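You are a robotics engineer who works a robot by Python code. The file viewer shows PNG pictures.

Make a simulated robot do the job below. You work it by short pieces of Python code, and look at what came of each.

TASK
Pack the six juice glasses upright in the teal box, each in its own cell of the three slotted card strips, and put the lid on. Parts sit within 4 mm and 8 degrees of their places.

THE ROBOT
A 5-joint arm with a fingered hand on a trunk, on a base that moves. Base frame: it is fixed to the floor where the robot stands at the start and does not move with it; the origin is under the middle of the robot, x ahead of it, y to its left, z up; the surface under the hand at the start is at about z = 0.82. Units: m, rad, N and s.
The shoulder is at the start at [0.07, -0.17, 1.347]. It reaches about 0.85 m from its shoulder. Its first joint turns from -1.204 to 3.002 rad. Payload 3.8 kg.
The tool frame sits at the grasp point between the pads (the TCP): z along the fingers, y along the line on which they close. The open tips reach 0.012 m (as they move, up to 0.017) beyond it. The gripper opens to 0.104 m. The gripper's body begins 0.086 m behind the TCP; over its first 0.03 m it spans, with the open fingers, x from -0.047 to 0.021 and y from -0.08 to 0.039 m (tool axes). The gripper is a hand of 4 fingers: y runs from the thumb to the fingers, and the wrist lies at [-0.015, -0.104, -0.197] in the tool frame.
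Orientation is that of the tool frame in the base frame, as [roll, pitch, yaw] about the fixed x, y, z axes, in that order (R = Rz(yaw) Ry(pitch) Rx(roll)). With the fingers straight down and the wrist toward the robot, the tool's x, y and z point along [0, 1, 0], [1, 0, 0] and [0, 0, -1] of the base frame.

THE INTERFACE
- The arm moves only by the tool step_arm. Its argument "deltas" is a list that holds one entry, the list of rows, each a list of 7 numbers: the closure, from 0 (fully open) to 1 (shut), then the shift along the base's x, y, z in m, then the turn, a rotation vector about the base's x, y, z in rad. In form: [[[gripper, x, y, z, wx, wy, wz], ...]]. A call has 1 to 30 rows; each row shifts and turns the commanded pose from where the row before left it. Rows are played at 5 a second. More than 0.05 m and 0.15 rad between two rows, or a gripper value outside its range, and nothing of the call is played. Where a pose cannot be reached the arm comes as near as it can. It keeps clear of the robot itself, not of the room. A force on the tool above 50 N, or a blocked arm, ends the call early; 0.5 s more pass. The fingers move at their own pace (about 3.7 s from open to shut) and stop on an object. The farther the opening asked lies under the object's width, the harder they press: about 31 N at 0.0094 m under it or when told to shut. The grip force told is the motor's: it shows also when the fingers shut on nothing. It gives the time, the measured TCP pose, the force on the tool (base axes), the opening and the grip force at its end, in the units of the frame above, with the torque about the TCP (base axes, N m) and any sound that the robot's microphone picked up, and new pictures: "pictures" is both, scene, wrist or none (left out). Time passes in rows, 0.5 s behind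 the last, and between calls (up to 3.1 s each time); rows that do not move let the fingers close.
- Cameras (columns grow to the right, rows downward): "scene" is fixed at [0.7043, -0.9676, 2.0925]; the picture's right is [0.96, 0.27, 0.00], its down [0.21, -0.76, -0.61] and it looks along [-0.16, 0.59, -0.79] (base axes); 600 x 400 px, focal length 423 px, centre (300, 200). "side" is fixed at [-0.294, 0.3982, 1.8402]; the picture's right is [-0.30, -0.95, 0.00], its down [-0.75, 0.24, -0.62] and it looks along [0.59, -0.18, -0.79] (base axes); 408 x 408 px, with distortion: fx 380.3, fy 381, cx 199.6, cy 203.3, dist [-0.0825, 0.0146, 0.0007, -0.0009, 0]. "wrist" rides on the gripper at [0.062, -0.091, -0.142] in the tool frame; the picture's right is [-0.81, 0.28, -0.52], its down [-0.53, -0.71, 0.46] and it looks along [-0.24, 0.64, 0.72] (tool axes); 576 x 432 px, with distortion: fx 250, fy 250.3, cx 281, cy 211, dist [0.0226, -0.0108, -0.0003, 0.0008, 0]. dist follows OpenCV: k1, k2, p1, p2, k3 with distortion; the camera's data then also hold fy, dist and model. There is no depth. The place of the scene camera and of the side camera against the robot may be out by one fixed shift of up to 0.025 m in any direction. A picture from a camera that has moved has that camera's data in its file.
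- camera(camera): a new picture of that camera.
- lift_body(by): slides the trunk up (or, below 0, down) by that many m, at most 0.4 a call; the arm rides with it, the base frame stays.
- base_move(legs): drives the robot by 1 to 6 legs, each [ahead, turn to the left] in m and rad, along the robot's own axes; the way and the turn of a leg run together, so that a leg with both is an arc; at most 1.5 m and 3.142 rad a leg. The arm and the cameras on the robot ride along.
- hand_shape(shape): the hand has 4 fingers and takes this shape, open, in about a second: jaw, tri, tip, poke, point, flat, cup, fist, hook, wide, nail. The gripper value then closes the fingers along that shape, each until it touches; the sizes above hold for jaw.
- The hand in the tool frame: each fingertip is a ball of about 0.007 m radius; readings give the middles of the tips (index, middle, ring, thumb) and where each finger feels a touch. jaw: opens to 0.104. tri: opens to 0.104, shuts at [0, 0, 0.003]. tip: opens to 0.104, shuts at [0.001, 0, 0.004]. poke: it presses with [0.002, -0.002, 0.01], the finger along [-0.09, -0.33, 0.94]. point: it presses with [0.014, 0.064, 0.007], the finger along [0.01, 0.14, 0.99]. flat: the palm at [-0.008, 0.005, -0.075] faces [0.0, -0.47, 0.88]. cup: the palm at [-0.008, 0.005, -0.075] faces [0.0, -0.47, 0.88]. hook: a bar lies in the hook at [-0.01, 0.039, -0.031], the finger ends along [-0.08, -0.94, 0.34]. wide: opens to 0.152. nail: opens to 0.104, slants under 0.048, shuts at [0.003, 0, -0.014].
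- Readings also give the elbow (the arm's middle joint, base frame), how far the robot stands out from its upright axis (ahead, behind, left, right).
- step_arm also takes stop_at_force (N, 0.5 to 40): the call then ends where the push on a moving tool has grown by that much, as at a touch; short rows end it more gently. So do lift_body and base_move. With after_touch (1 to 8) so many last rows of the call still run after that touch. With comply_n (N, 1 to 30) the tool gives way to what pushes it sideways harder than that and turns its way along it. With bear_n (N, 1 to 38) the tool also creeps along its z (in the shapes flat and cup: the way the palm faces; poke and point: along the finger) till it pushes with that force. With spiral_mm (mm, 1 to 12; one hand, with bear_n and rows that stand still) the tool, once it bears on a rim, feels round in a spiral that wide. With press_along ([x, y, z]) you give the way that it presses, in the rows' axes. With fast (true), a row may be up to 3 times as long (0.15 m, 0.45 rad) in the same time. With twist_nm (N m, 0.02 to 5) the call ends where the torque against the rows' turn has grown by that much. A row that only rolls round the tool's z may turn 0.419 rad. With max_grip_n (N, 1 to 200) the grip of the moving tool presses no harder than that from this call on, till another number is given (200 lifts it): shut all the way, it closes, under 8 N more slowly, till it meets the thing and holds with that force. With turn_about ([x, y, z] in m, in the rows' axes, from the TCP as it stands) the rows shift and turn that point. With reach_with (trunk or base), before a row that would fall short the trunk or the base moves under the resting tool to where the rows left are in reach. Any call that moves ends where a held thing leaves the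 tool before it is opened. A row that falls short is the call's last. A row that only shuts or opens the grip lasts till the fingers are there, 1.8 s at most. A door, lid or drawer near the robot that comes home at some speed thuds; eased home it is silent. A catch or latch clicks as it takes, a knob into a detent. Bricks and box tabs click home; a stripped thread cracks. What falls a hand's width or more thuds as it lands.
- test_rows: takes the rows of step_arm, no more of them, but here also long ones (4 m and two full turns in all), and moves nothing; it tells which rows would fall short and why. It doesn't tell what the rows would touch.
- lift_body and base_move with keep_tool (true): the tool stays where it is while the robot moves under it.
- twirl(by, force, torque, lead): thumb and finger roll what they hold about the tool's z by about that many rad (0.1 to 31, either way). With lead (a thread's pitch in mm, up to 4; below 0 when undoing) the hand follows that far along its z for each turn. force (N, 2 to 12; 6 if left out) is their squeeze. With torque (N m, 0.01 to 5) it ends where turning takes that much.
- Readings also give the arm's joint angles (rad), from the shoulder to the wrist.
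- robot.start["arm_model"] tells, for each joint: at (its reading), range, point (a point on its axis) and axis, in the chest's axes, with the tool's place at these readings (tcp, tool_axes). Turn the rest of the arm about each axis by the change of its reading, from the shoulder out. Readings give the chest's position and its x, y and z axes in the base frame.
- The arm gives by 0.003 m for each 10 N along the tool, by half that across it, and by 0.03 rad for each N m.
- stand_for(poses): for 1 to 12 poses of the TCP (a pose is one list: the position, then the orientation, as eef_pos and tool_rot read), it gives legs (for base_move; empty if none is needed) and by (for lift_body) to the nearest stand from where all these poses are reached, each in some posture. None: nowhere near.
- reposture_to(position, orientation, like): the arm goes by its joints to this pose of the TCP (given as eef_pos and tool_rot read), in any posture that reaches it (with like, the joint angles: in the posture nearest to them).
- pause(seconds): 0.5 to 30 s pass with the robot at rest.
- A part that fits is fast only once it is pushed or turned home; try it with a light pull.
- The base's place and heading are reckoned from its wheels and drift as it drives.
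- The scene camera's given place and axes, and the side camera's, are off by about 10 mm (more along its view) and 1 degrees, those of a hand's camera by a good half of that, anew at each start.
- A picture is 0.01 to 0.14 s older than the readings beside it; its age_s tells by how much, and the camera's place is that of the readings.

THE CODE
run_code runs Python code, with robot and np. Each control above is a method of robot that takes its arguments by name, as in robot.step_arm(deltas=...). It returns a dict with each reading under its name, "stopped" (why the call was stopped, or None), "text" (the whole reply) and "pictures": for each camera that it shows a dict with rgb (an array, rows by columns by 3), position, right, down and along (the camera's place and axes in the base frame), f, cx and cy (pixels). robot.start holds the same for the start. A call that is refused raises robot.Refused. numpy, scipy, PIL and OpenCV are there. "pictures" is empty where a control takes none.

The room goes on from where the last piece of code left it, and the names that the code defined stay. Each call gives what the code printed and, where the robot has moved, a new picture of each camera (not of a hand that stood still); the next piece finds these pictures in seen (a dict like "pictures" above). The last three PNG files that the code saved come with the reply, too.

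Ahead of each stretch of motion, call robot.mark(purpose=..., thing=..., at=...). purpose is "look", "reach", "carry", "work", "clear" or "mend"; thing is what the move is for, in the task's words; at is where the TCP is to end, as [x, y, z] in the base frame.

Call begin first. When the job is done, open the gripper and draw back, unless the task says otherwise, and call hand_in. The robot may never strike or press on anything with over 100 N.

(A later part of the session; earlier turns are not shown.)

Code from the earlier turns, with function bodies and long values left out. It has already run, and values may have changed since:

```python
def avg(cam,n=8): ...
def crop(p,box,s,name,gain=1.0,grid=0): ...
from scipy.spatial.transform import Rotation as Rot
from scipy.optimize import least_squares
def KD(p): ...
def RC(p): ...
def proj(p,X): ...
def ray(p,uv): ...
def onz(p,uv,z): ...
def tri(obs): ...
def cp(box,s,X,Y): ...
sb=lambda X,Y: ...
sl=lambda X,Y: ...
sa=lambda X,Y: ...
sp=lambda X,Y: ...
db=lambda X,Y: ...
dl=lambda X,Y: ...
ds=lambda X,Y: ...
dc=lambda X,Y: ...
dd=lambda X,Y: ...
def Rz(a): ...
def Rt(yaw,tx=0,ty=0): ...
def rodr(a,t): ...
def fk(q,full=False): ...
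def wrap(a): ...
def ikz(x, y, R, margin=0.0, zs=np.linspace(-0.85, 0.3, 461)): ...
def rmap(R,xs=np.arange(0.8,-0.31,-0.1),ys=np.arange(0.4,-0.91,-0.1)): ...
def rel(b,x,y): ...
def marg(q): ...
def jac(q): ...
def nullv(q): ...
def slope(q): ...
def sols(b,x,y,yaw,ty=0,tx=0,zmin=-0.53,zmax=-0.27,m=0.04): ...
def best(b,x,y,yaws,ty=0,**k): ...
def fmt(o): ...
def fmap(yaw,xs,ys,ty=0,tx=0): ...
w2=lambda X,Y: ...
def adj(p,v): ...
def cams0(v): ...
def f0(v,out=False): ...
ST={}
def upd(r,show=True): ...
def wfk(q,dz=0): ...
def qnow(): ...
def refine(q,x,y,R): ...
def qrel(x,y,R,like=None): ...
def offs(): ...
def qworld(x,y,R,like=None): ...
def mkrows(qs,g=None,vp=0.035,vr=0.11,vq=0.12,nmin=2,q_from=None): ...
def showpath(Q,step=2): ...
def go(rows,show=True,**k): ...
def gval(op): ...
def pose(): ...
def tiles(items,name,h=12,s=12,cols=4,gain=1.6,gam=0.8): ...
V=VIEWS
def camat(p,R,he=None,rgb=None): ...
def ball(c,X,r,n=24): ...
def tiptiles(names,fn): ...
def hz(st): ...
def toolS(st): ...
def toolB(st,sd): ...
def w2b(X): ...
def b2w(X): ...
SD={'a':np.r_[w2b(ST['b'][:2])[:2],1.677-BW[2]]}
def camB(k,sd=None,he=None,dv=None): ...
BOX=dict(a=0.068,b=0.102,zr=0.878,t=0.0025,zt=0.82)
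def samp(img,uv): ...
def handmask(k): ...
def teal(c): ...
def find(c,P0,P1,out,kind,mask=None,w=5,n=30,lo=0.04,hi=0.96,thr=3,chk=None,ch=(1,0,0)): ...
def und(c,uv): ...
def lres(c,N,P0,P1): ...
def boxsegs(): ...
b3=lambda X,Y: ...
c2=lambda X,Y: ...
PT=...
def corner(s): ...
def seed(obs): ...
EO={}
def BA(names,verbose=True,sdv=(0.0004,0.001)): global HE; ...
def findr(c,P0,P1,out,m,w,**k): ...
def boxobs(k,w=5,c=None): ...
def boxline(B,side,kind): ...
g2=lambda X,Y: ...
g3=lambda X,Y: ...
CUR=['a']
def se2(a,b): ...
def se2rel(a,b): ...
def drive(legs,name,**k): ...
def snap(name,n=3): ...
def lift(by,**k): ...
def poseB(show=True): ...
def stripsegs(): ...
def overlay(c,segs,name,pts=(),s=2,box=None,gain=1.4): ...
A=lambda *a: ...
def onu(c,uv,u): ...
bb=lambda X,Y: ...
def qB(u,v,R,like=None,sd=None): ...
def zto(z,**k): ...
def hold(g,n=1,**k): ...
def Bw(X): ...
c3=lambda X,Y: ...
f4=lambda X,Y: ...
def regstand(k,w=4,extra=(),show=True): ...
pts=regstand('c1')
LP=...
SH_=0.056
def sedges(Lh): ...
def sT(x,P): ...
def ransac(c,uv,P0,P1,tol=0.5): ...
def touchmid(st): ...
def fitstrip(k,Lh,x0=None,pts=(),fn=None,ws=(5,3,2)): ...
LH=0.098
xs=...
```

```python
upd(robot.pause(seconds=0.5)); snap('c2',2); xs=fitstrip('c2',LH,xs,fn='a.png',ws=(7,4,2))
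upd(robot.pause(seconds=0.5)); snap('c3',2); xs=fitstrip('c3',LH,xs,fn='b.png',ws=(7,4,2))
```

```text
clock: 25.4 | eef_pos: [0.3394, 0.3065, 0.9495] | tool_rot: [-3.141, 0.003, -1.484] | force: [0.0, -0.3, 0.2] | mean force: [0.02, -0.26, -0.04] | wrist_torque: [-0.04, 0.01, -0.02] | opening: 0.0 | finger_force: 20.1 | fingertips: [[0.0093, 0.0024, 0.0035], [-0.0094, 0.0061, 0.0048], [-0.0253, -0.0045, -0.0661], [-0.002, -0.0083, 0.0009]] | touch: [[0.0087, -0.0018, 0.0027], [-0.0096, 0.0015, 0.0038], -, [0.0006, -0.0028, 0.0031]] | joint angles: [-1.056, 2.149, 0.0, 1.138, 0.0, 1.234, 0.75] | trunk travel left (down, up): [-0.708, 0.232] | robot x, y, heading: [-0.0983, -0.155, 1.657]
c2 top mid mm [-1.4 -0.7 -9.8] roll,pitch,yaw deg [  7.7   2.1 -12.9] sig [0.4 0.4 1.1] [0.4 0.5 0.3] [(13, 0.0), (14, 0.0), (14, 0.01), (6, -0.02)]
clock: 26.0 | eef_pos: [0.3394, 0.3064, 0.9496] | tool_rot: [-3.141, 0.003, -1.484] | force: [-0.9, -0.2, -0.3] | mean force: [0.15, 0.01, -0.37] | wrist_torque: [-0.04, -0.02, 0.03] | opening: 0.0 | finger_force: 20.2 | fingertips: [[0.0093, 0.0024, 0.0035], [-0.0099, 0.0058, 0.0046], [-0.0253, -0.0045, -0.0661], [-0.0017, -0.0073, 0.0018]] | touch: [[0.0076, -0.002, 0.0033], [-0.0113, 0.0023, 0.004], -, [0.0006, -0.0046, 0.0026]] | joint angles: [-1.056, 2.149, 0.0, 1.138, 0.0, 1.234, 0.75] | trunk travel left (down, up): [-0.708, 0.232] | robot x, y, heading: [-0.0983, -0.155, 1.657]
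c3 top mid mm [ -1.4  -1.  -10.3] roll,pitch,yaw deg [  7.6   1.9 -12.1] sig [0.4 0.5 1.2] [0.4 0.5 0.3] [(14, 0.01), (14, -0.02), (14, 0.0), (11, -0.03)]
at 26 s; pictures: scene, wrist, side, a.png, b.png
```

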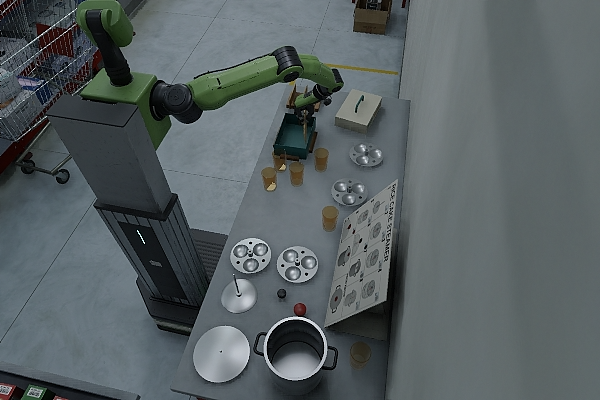

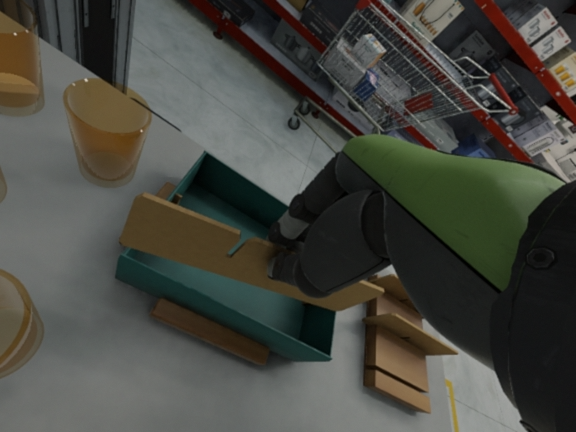

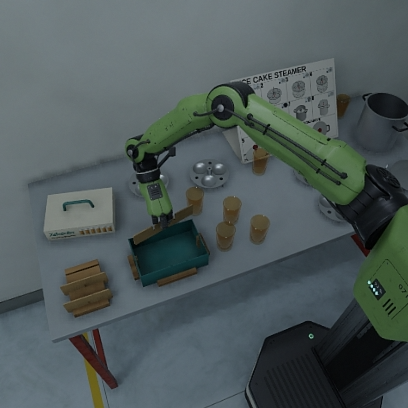

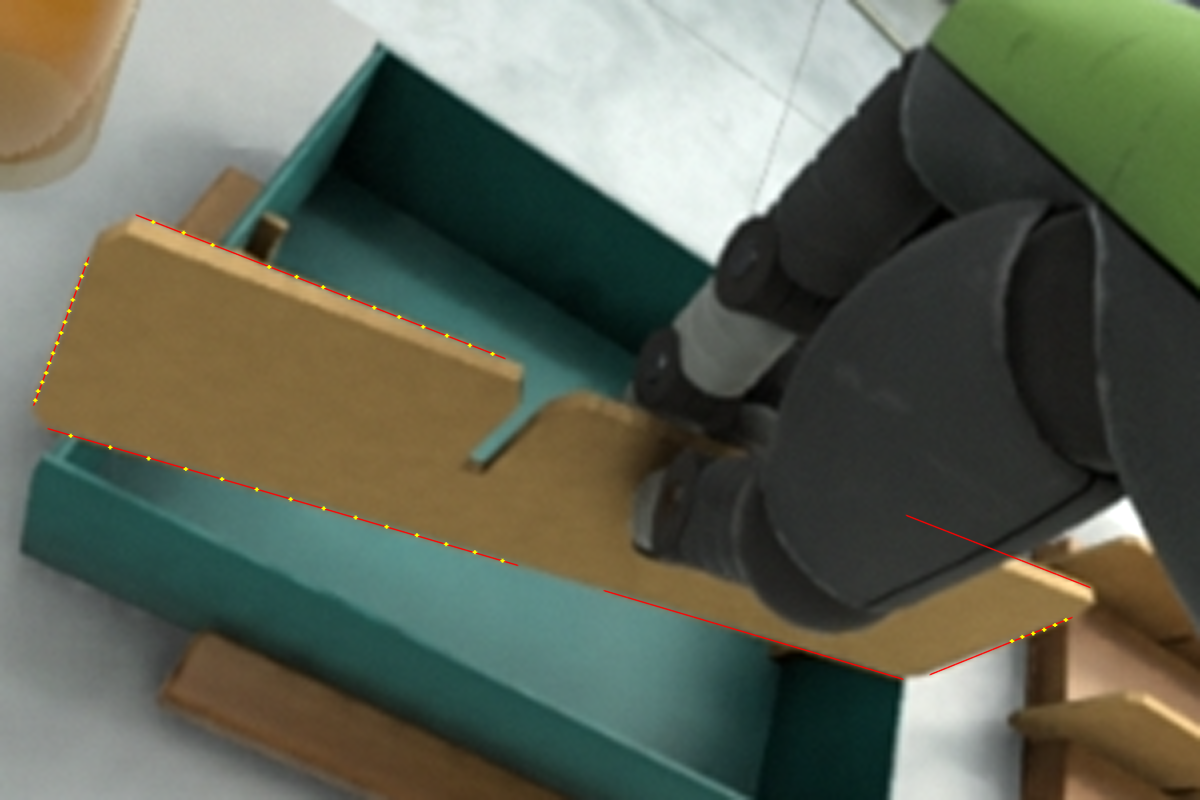

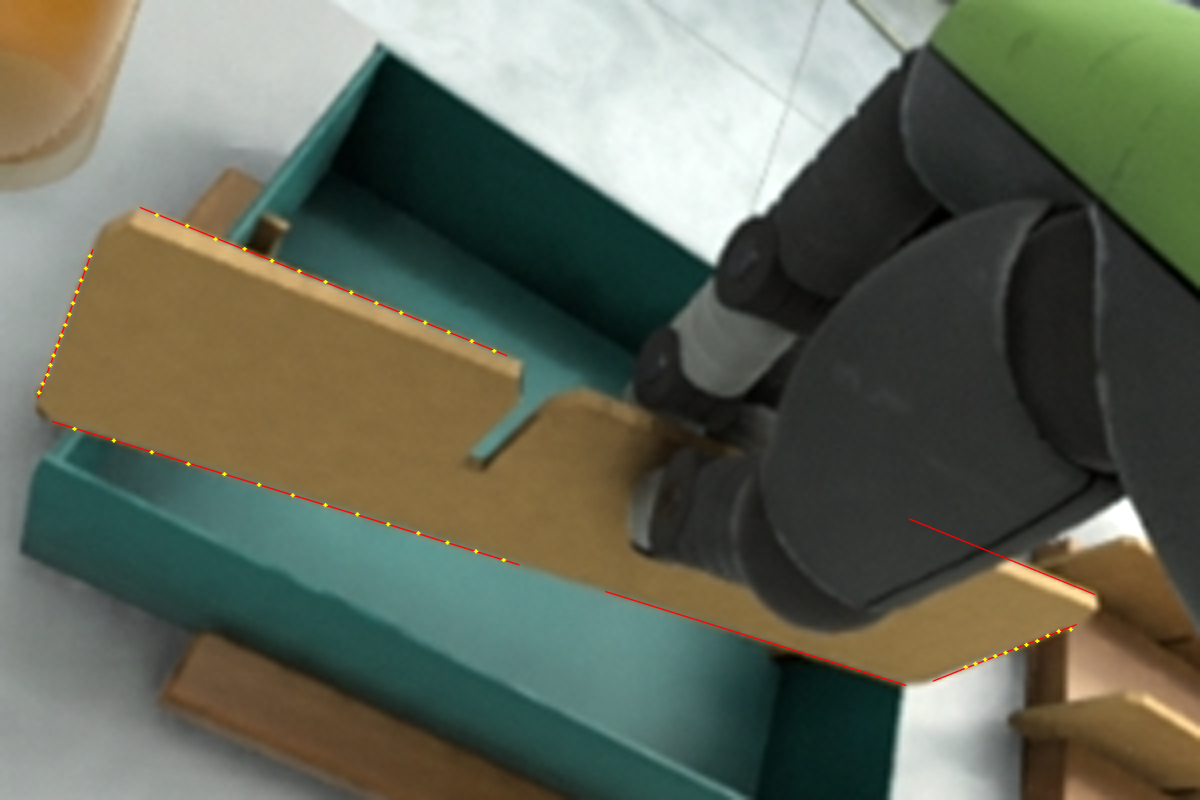

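```python
def stripB(x,Lh,q=None,show=True):
    st=dict(ST); 
    if q is not None: st['q']=q
    p,R=toolB(st,SD[CUR[0]]); P=sT(x,A([Lh,0,SH_],[0,0,SH_],[-Lh,0,SH_],[0,0,0]))@R.T+p
    if show: print('bottom +x,mid,-x / top mid (mm):',*[(a*1000).round(1) for a in P])
    return P
def qstrip(x,u,v,yaw,zref=SH_):
    R=Rt(yaw)@Rot.from_rotvec(x[3:]).as_matrix().T; o=R@sT(x,A(0,0,zref)); return qB(u-o[0],v-o[1],R)
xm=(V['c2']['strip']+V['c3']['strip'])/2
q=qstrip(xm,0.0004,0,np.pi); print(q,marg(q),slope(q))
rows,Q=mkrows([q],vp=0.015,vr=0.06); print(len(rows))
for qq in Q: stripB(xm,LH,qq)
print(robot.test_rows(deltas=[rows.tolist()])['text'])
```

```text
[-0.8575  2.0336  0.      1.3344  0.      1.11    0.952 ] 0.2944150637837527 1.8998084415789291
6
bottom +x,mid,-x / top mid (mm): [  69.5 -103.2  909.1] [ 49.2  -7.4 904.6] [ 28.9  88.4 900.1] [ 41.6  -6.4 960. ]
bottom +x,mid,-x / top mid (mm): [  63.8 -103.2  910.5] [ 45.5  -7.1 906.6] [ 27.2  89.1 902.6] [ 38.5  -6.1 962.1]
bottom +x,mid,-x / top mid (mm): [  52.1 -103.   913.6] [ 37.7  -6.1 910.7] [ 23.2  90.7 907.7] [ 31.9  -5.3 966.3]
bottom +x,mid,-x / top mid (mm): [  36.7 -102.1  917.9] [ 27.   -4.6 916.1] [ 17.3  92.9 914.2] [ 22.9  -4.  971.9]
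bottom +x,mid,-x / top mid (mm): [  20.6 -100.6  922.8] [ 15.4  -2.7 921.9] [ 10.2  95.1 921. ] [ 13.1  -2.3 977.8]
bottom +x,mid,-x / top mid (mm): [  7.2 -98.9 927.1] [  5.5  -1.  926.9] [  3.8  97.  926.6] [  4.8  -0.8 982.8]
bottom +x,mid,-x / top mid (mm): [  0.4 -98.  929.5] [  0.4  -0.  929.5] [  0.4  98.  929.5] [  0.4  -0.  985.5]
every row is in reach
fingertips at the last pose, as now bent (base frame): [[0.294, 0.301, 0.971], [0.292, 0.32, 0.972], [0.313, 0.331, 1.041], [0.305, 0.309, 0.972]]
at 26 s; pictures: scene, wrist, side
```

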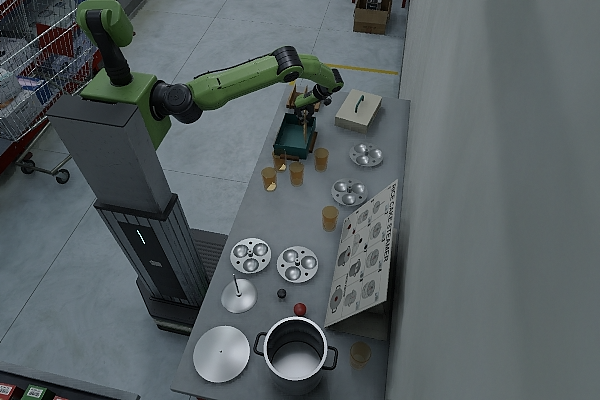

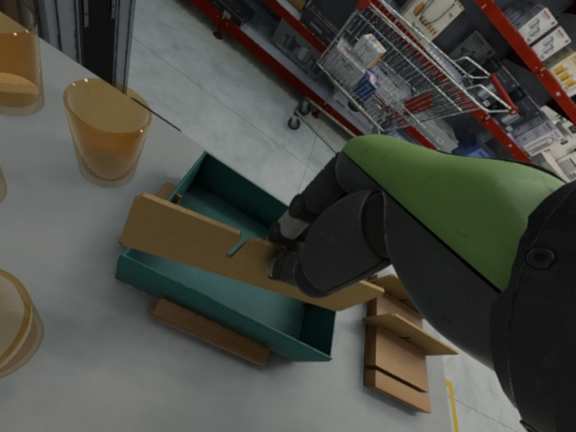

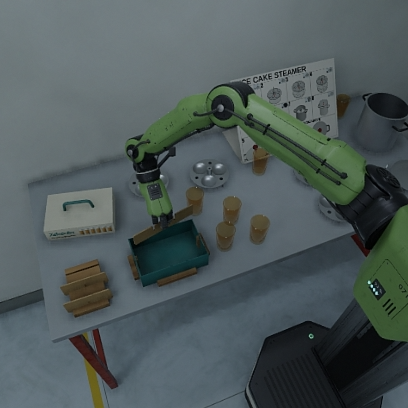

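```python
go(rows); lift(0.890-stripB(xm,LH)[:3,2].min()); poseB()
def guidesegs(): return [(A(u,s*0.0925,0.879),A(u,s*0.099,0.879),(0,255,255)) for u in(-0.0055,0.0055) for s in(-1,1)]
def check(k,Lh,x0,fn='a.png',ws=(7,4,2),reg=True,extra=[]):
    snap(k,2); x=fitstrip(k,Lh,x0,ws=ws); pts=regstand(k) if reg else (); stripB(x,Lh)
    p,R=toolB(ST,SD[CUR[0]])
    overlay(camB(k),boxsegs()+guidesegs()+extra+[(R@sT(x,a)+p,R@sT(x,b)+p,(0,0,255)) for a,b,_ in sedges(Lh)],fn,pts,s=4,box=(90,110,410,380),gain=1.7); return x
xs=check('c4',LH,xm)
```

```text
clock: 27.7 | eef_pos: [0.2968, 0.3092, 0.975] | tool_rot: [3.006, 0.021, -1.699] | force: [-0.2, -0.6, 0.6] | wrist_torque: [0.0, 0.01, -0.01] | opening: 0.0 | finger_force: 20.0 | fingertips: [[0.0064, 0.0029, 0.0044], [-0.0108, 0.0056, 0.0037], [-0.0253, -0.0045, -0.0661], [-0.0017, -0.0073, 0.0018]] | touch: [[0.0069, -0.0006, 0.0031], [-0.0109, 0.0002, 0.004], -, [-0.0012, -0.0037, 0.0028]] | joint angles: [-0.857, 2.033, 0.0, 1.333, 0.0, 1.108, 0.955] | joints allow a turn about the tool's z of: [0.0, 0.0] | trunk travel left (down, up): [-0.708, 0.232] | robot x, y, heading: [-0.0983, -0.155, 1.657]
bottom +x,mid,-x / top mid (mm): [  0.8 -97.5 929.5] [  1.2   0.5 929.5] [  1.7  98.5 929.5] [  1.2   0.5 985.5]
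clock: 28.7 | eef_pos: [0.2972, 0.3116, 0.9361] | tool_rot: [3.007, 0.022, -1.697] | force: [0.2, -0.9, -0.3] | wrist_torque: [-0.01, 0.01, 0.0] | opening: 0.0 | finger_force: 20.0 | fingertips: [[0.0095, 0.0031, 0.0034], [-0.0108, 0.0056, 0.0037], [-0.0253, -0.0045, -0.0661], [-0.0001, -0.0081, 0.0027]] | touch: [[0.0081, -0.0012, 0.0042], [-0.0102, -0.0003, 0.003], -, [0.0001, -0.004, 0.0024]] | joint angles: [-0.855, 2.033, 0.0, 1.333, 0.0, 1.107, 0.953] | trunk travel left (down, up): [-0.668, 0.272] | robot x, y, heading: [-0.0983, -0.155, 1.657]
B: TCP [-0.0011  0.0006  0.9363] yaw 167.40 tilt x,y [-7.69 -1.41] offs [ 0.0003  0.0019 -0.0005] [-0.0025  0.0005  0.0018]
c4 top mid mm [ -0.6  -1.1 -10. ] roll,pitch,yaw deg [ 7.6 -0.2 -4.3] sig [0.6 0.7 1.1] [0.5 0.5 0.4] [(14, -0.0), (5, 0.01), (14, 0.03), (14, 0.02), (8, -0.03)]
stand c [-0.4355 -0.4258  1.5634] [((1, 0), 'ridge', 30, np.float64(-0.13)), ((-1, 0), 'sil', 5, np.float64(0.54)), ((0, 1), 'sil', 11, np.float64(0.49)), ((0, -1), 'ridge', 21, np.float64(-0.16))]
bottom +x,mid,-x / top mid (mm): [-14.5 -94.9 886.9] [ -0.1   2.  890.1] [ 14.2  98.9 893.2] [ -0.4   0.2 946. ]
at 29 s; pictures: scene, wrist, side, a.png
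```

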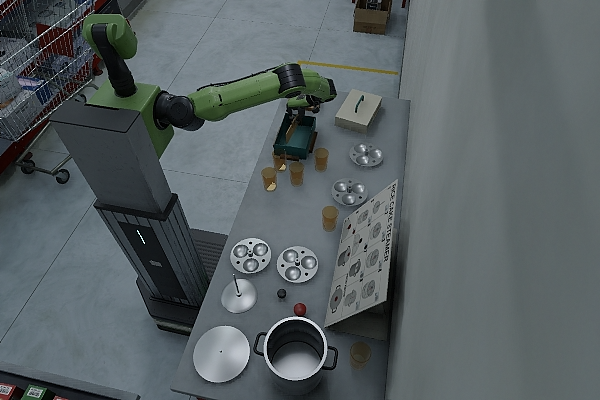

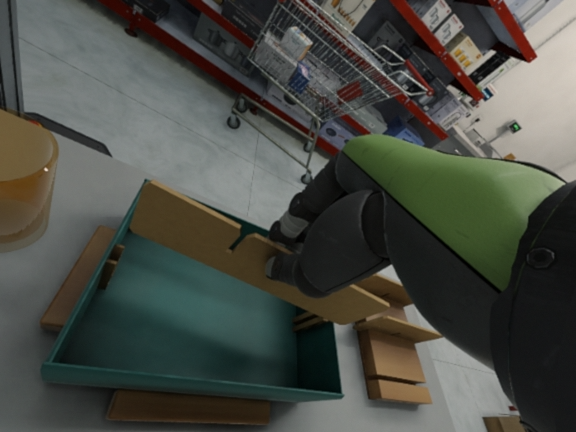

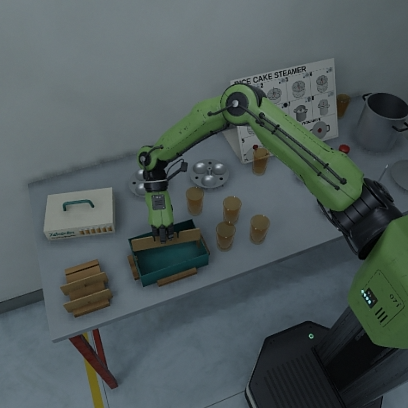

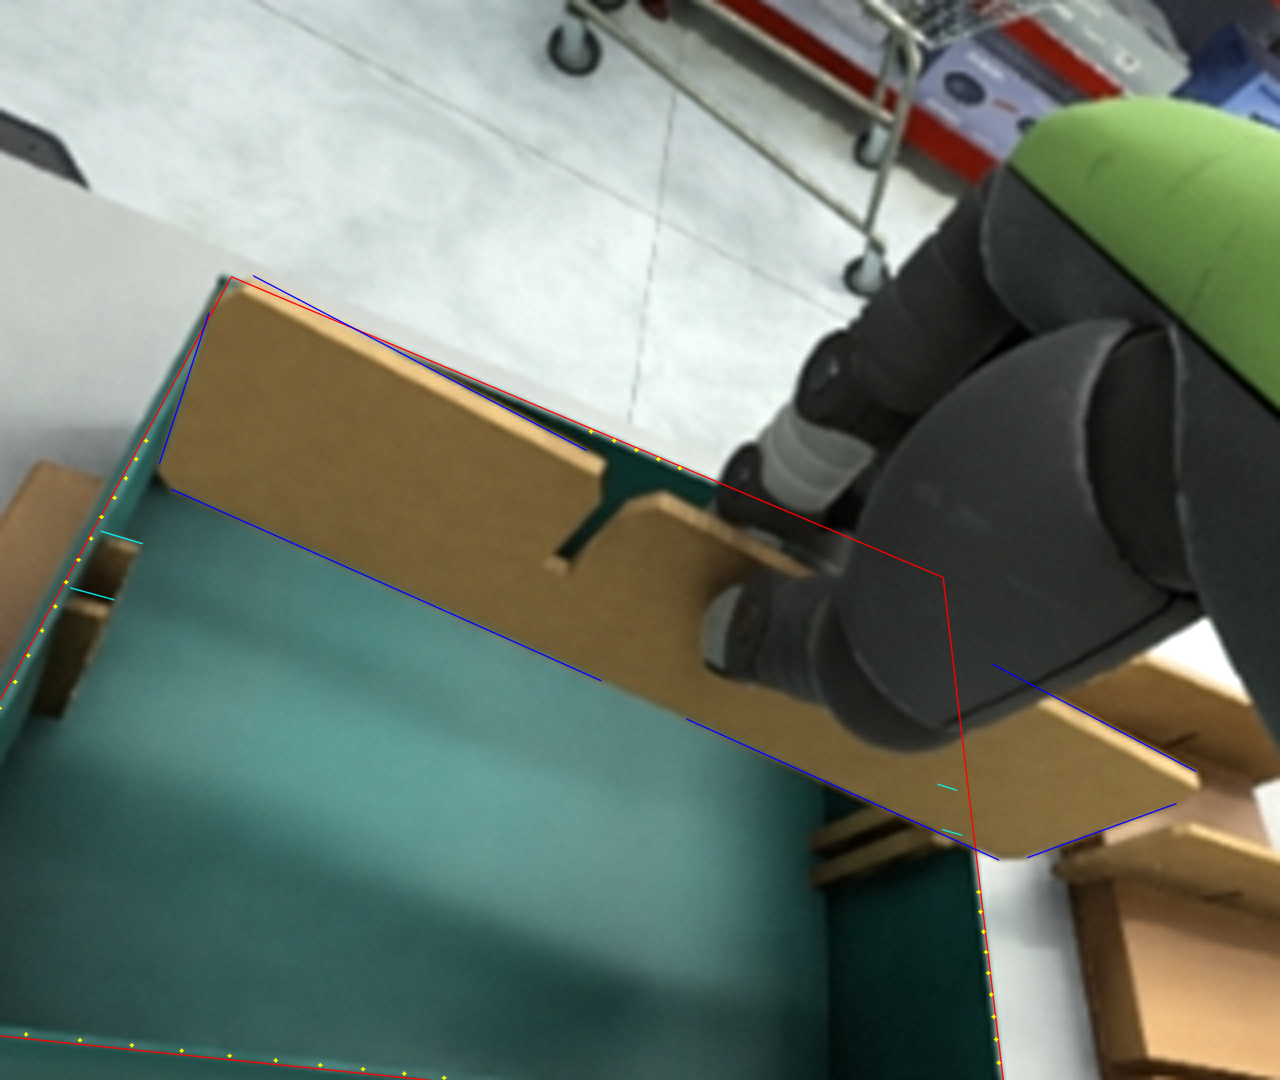

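```python
def brief(): print('t',ST['clock'],'op',ST['opening'],'F',ST['finger_force'],'force',ST['force'],'tips',ST['fingertips'][0],ST['fingertips'][1],ST['fingertips'][3],ST['stopped'])
hold(1.0,1,max_grip_n=8,show=False); brief(); snap('c5',2); xs=fitstrip('c5',LH,xs,ws=(9,5,2))
for i in range(3):
    upd(robot.pause(seconds=0.5),False); brief(); snap('c6',2); xs=fitstrip('c6',LH,xs,ws=(9,5,2),fn='a.png')
overlay(camB('c4'),guidesegs(),'b.png',s=14,box=(85,230,140,300),gain=2.4)
overlay(camB('c4'),guidesegs(),'c.png',s=14,box=(285,295,345,340),gain=2.4)
```

```text
t 29.4 op 0.0 F 10.1 force [-0.2, 0.3, 0.1] tips [0.0078, 0.0036, 0.0043] [-0.0079, 0.0045, 0.0044] [-0.0001, -0.0081, 0.0027] None
c5 top mid mm [ -0.7  -1.4 -10.6] roll,pitch,yaw deg [ 6.5  0.3 -3.6] sig [0.6 0.7 1. ] [0.5 0.5 0.4] [(14, 0.01), (5, 0.01), (14, 0.01), (14, 0.02), (8, -0.03)]
t 29.9 op 0.0 F 7.7 force [-0.7, -0.1, 0.0] tips [0.0085, 0.0036, 0.0031] [-0.0079, 0.0045, 0.0044] [0.0017, -0.0087, 0.0028] None
c6 top mid mm [-0.2 -1.1 -9.7] roll,pitch,yaw deg [ 6.2  1.1 -4.1] sig [0.5 0.5 0.8] [0.4 0.4 0.3] [(14, 0.02), (5, 0.02), (14, 0.03), (14, 0.01), (10, -0.03)]
t 30.4 op 0.0 F 7.6 force [0.0, -0.6, -1.2] tips [0.0083, 0.0032, 0.0034] [-0.0091, 0.0056, 0.0045] [0.0006, -0.0086, 0.0024] None
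c6 top mid mm [ -0.8  -2.1 -10.9] roll,pitch,yaw deg [ 6.1  1.3 -4.2] sig [0.6 0.7 1. ] [0.5 0.5 0.4] [(14, 0.04), (5, 0.02), (14, -0.0), (14, 0.01), (9, -0.02)]
t 30.9 op 0.0 F 7.9 force [0.6, 0.1, -1.4] tips [0.0094, 0.004, 0.0049] [-0.0091, 0.0056, 0.0045] [0.0011, -0.0093, 0.0037] None
c6 top mid mm [ -0.5  -2.  -10.2] roll,pitch,yaw deg [ 5.2  1.  -3.8] sig [0.6 0.6 1. ] [0.4 0.5 0.3] [(14, 0.05), (5, 0.03), (14, -0.0), (14, 0.01), (9, -0.02)]
at 31 s; pictures: scene, wrist, side, a.png, b.png, c.png
```

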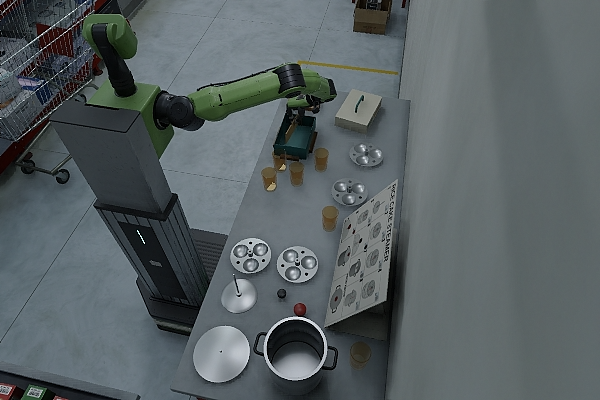

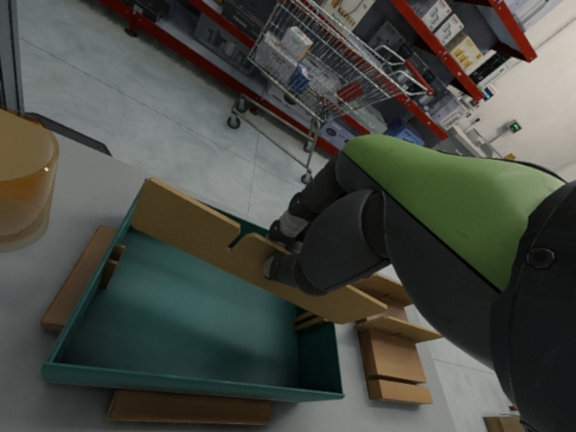

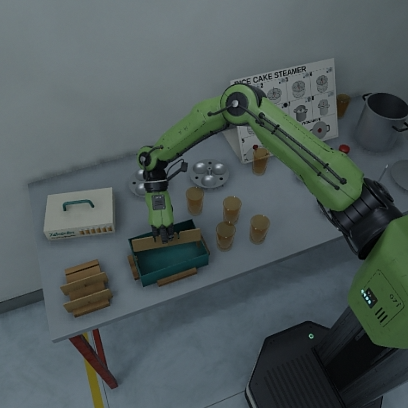

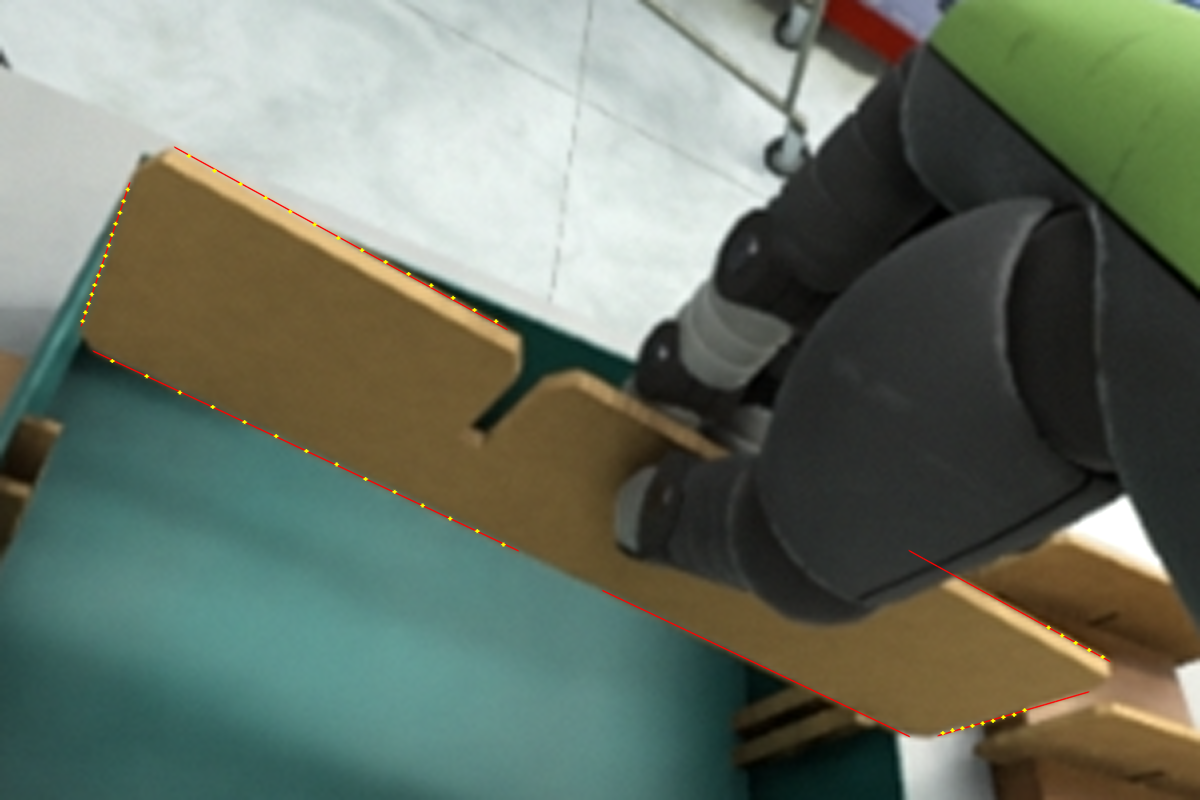

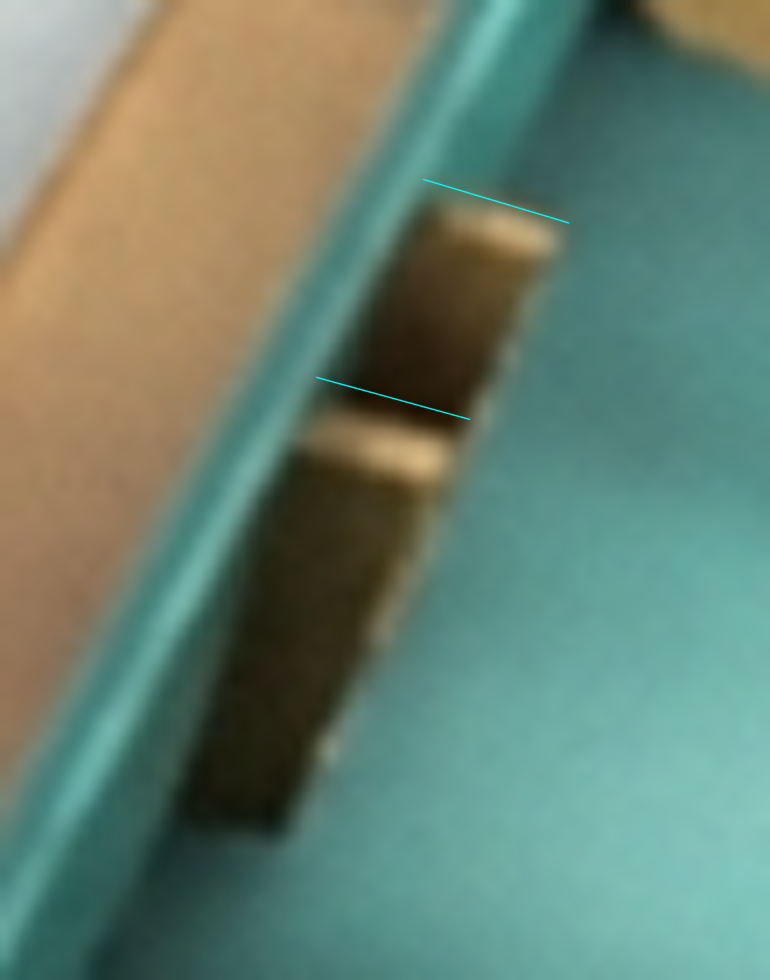

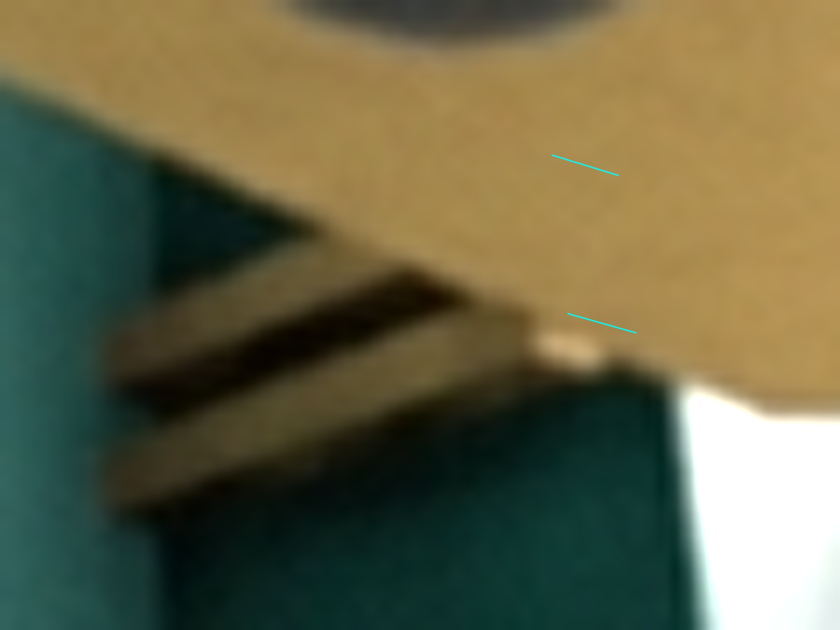

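```python
g4=lambda X,Y:cp((85,230),14,X,Y)
PT['gd-']['c4']=g4(555,245); PT['gd+']['c4']=g4(443,465); PT['gdb+']['c4']=g4(283,838)
for k in('b3','b5'): EO[k]=boxobs(k,3)
BA(['a1','a2','a3','b1','b2','b3','c1','c4'],False)
for n in('gd-','gd+','gdb+'): print(n,tri([(camB(v),uv) for v,uv in PT[n].items()]))
print('far guide top',onz(camB('c4'),cp((285,295),14,535,342),0.877),'bottoms',onz(camB('c4'),cp((285,295),14,105,513),0.824),onz(camB('c4'),cp((285,295),14,105,335),0.824))
xs=fitstrip('c6',LH,xs)
q=qstrip(xs,0.0006,0,np.pi); rows,Q=mkrows([q],vp=0.015,vr=0.06); print(len(rows),marg(q))
for qq in Q: stripB(xs,LH,qq)
```

```text
HE [ 0.0009  0.0005  0.0013 -0.     -0.0093  0.0113] +- [0.001  0.0013 0.0013 0.0021 0.0014 0.0055 0.0003 0.0004 0.001  0.001 ]
{'a': np.float64(0.06623852879964556), 'b': np.float64(0.09959816402132489), 'zr': np.float64(0.8817735259808427), 't': np.float64(0.0025), 'zt': 0.82} {'a': array([-0.4311, -0.373 ,  1.5822]), 'b': array([-0.4313, -0.1645,  1.5707]), 'c': array([-0.4337, -0.4262,  1.5651])} cost 43.59271653017066
gd- (array([-0.0058, -0.0929,  0.8765]), [array([-0.4,  0.2]), array([0.2, 0.2]), array([-0. , -0.3])])
gd+ (array([ 0.007 , -0.0926,  0.8775]), [array([-0.7,  0.1]), array([0.1, 0.2]), array([ 0.4, -0.2])])
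gdb+ (array([ 0.0068, -0.0928,  0.8238]), [array([-0.1, -0.2]), array([-0.2, -0. ]), array([0.2, 0.2])])
far guide top [0.0073 0.0914 0.877 ] bottoms [0.0066 0.0937 0.824 ] [-0.0071  0.0939  0.824 ]
c6 top mid mm [ -0.2  -1.9 -10.1] roll,pitch,yaw deg [ 5.2  1.  -3.6] sig [0.6 0.6 1. ] [0.4 0.5 0.3] [(14, 0.05), (5, 0.03), (14, -0.0), (14, 0.01), (9, -0.02)]
4 0.23387576077518224
bottom +x,mid,-x / top mid (mm): [-16.6 -96.5 888. ] [ -1.4   0.3 889.1] [ 13.7  97.1 890.1] [  0.8  -0.6 945. ]
bottom +x,mid,-x / top mid (mm): [-13.5 -97.  888.5] [ -0.8   0.1 889.5] [ 11.9  97.3 890.4] [  1.   -0.7 945.4]
bottom +x,mid,-x / top mid (mm): [ -7.5 -97.8 889.7] [  0.1  -0.1 890.4] [  7.7  97.6 891. ] [  1.1  -0.6 946.4]
bottom +x,mid,-x / top mid (mm): [ -2. -98. 891.] [  0.5  -0.1 891.3] [  3.1  97.9 891.5] [  0.9  -0.2 947.3]
bottom +x,mid,-x / top mid (mm): [  0.6 -98.  891.7] [  0.6   0.  891.7] [  0.6  98.  891.7] [  0.6   0.  947.7]
at 31 s; pictures: none, as the robot has not moved
```

```python
go(rows,False); brief()
xs=check('c7',LH,xs,reg=False,ws=(9,5,2)); P=stripB(xs,LH,show=False)
if max(abs(P[0,0]-0.0004),abs(P[2,0]-0.0004))<0.003 and abs(P[1,1])<0.0025:
    lift(0.866-P[1,2],stop_at_force=4); poseB()
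    xs=check('c8',LH,xs,'b.png',reg=False)
```

```text
t 32.1 op 0.0 F 7.9 force [-0.2, 0.0, -0.3] tips [0.0094, 0.004, 0.0049] [-0.0091, 0.0056, 0.0045] [0.0011, -0.0093, 0.0037] None
c7 top mid mm [ 0.3 -1.2 -9.4] roll,pitch,yaw deg [ 5.6  0.5 -3.3] sig [0.5 0.5 0.7] [0.3 0.4 0.3] [(14, -0.0), (4, -0.02), (14, -0.02), (14, -0.02), (14, 0.0)]
bottom +x,mid,-x / top mid (mm): [ -0.3 -97.9 890.7] [ -0.    0.1 891.2] [  0.3  98.1 891.6] [ -0.6  -0.2 947.2]
clock: 34.1 | eef_pos: [0.2959, 0.3111, 0.9146] | tool_rot: [3.052, 0.01, -1.541] | force: [-0.9, -0.1, -0.5] | wrist_torque: [-0.05, 0.01, 0.02] | opening: 0.0 | finger_force: 7.3 | fingertips: [[0.009, 0.0042, 0.0051], [-0.0091, 0.0056, 0.0045], [-0.0253, -0.0045, -0.0661], [0.0011, -0.0093, 0.0037]] | touch: [[0.0093, -0.0009, 0.0039], [-0.009, -0.0002, 0.0039], -, [0.001, -0.0042, 0.0029]] | joint angles: [-0.92, 2.124, 0.0, 1.285, 0.0, 1.192, 0.86] | trunk travel left (down, up): [-0.643, 0.297] | robot x, y, heading: [-0.0983, -0.1551, 1.657]
B: TCP [-0.0033 -0.0001  0.9127] yaw 176.58 tilt x,y [-5.15 -0.61] offs [0.0014 0.001  0.0007] [-0.0004 -0.0006 -0.0016]
c8 top mid mm [  0.1  -1.2 -10. ] roll,pitch,yaw deg [ 6.5  1.2 -3.5] sig [0.5 0.5 0.8] [0.4 0.4 0.3] [(14, 0.0), (5, 0.01), (13, -0.0), (10, 0.02), (14, -0.01)]
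bottom +x,mid,-x / top mid (mm): [  0.2 -98.9 867.4] [  0.1  -0.9 866.6] [  0.   97.1 865.9] [ -1.2  -0.4 922.6]
at 34 s; pictures: scene, wrist, side, a.png, b.png
```

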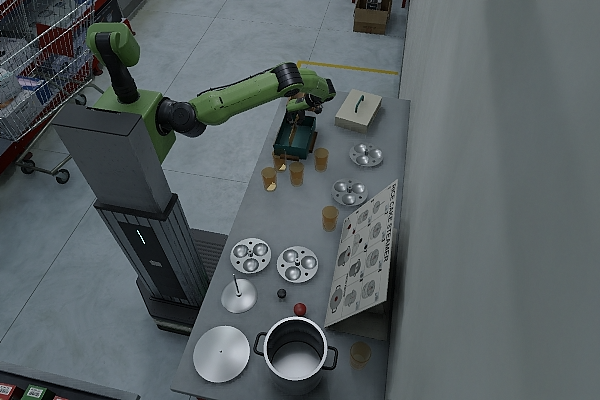

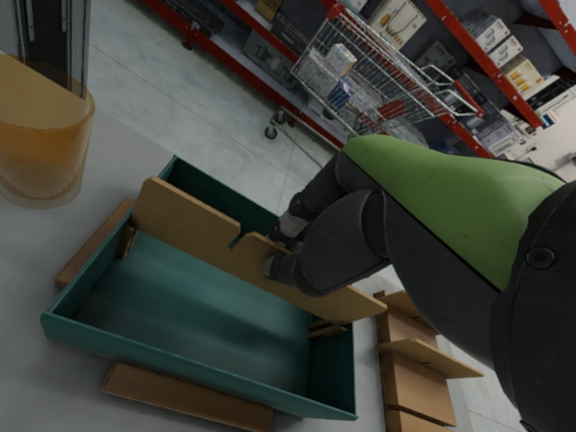

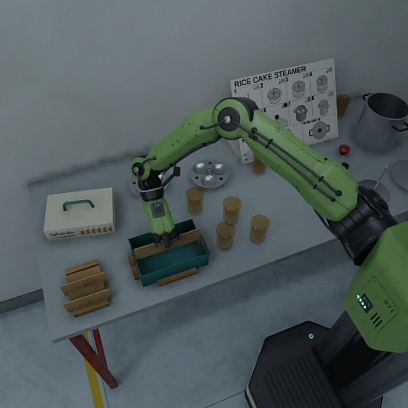

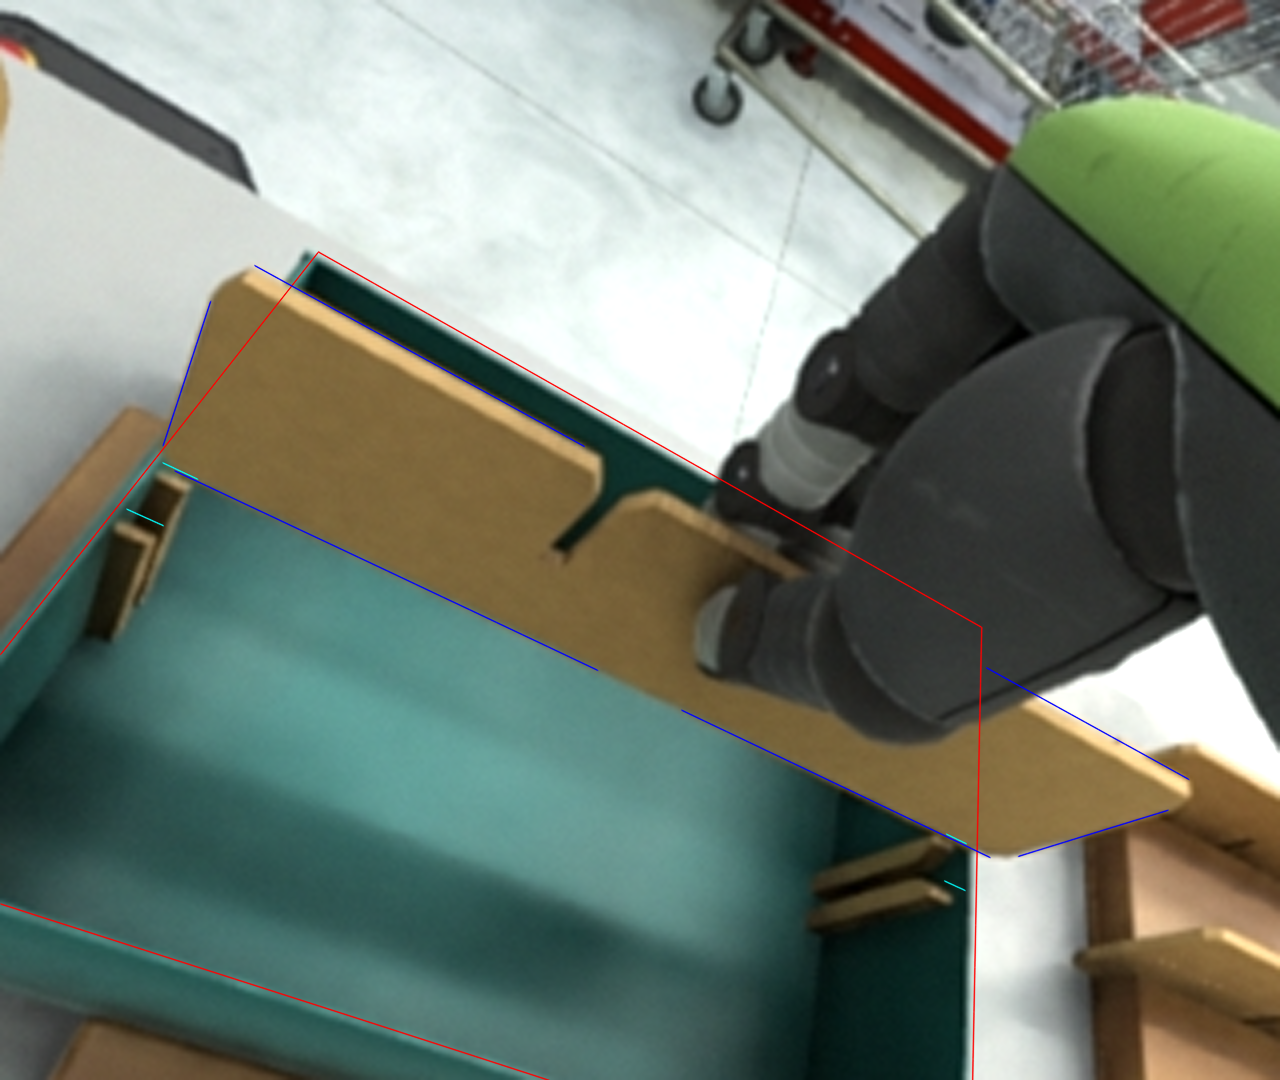

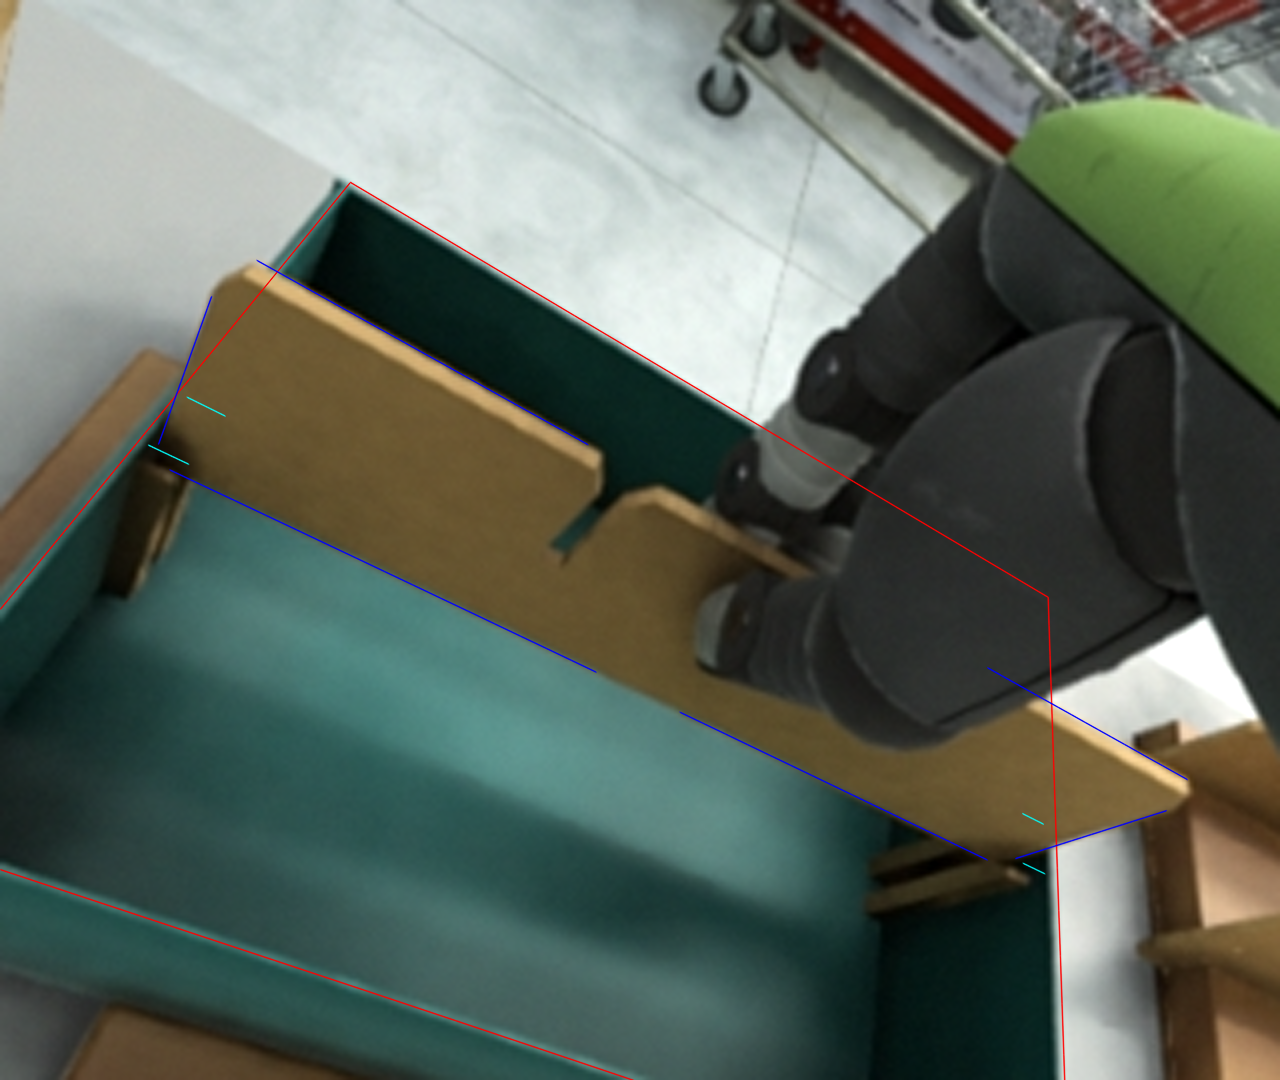

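```python
lift(-0.046,stop_at_force=4); poseB()
xs=check('c9',LH,xs,'a.png',reg=False,ws=(4,2))
```

```text
clock: 37.7 | eef_pos: [0.2971, 0.3099, 0.8708] | tool_rot: [3.052, 0.01, -1.541] | force: [0.0, -0.2, 0.0] | wrist_torque: [-0.03, 0.0, 0.0] | opening: 0.0 | finger_force: 8.1 | fingertips: [[0.0092, 0.0034, 0.0032], [-0.0091, 0.0056, 0.0045], [-0.0253, -0.0045, -0.0661], [0.0011, -0.0093, 0.0037]] | touch: [[0.0092, -0.0004, 0.004], [-0.0093, 0.0005, 0.0038], -, [0.0008, -0.0049, 0.0032]] | joint angles: [-0.918, 2.124, 0.0, 1.281, 0.0, 1.197, 0.862] | trunk travel left (down, up): [-0.599, 0.341] | robot x, y, heading: [-0.0983, -0.1551, 1.657] | stopped: the force on the tool changed by as much as was asked; the commanded pose is now the measured one
B: TCP [-0.0025  0.0004  0.8702] yaw 176.52 tilt x,y [-5.19 -0.61] offs [ 0.0014 -0.0003  0.0008] [-0.0007 -0.0013 -0.0006]
c9 top mid mm [-0.  -0.6 -9.3] roll,pitch,yaw deg [ 6.5 -0.1 -2.9] sig [10.   1.1  1.4] [0.5 1.3 0.9] [(14, -0.0), (5, -0.11), (14, 0.0)]
bottom +x,mid,-x / top mid (mm): [ -0.8 -97.  822.1] [  0.2   0.9 823.4] [  1.3  98.9 824.7] [ -1.1   0.2 879.4]
at 38 s; pictures: scene, wrist, side, a.png
```

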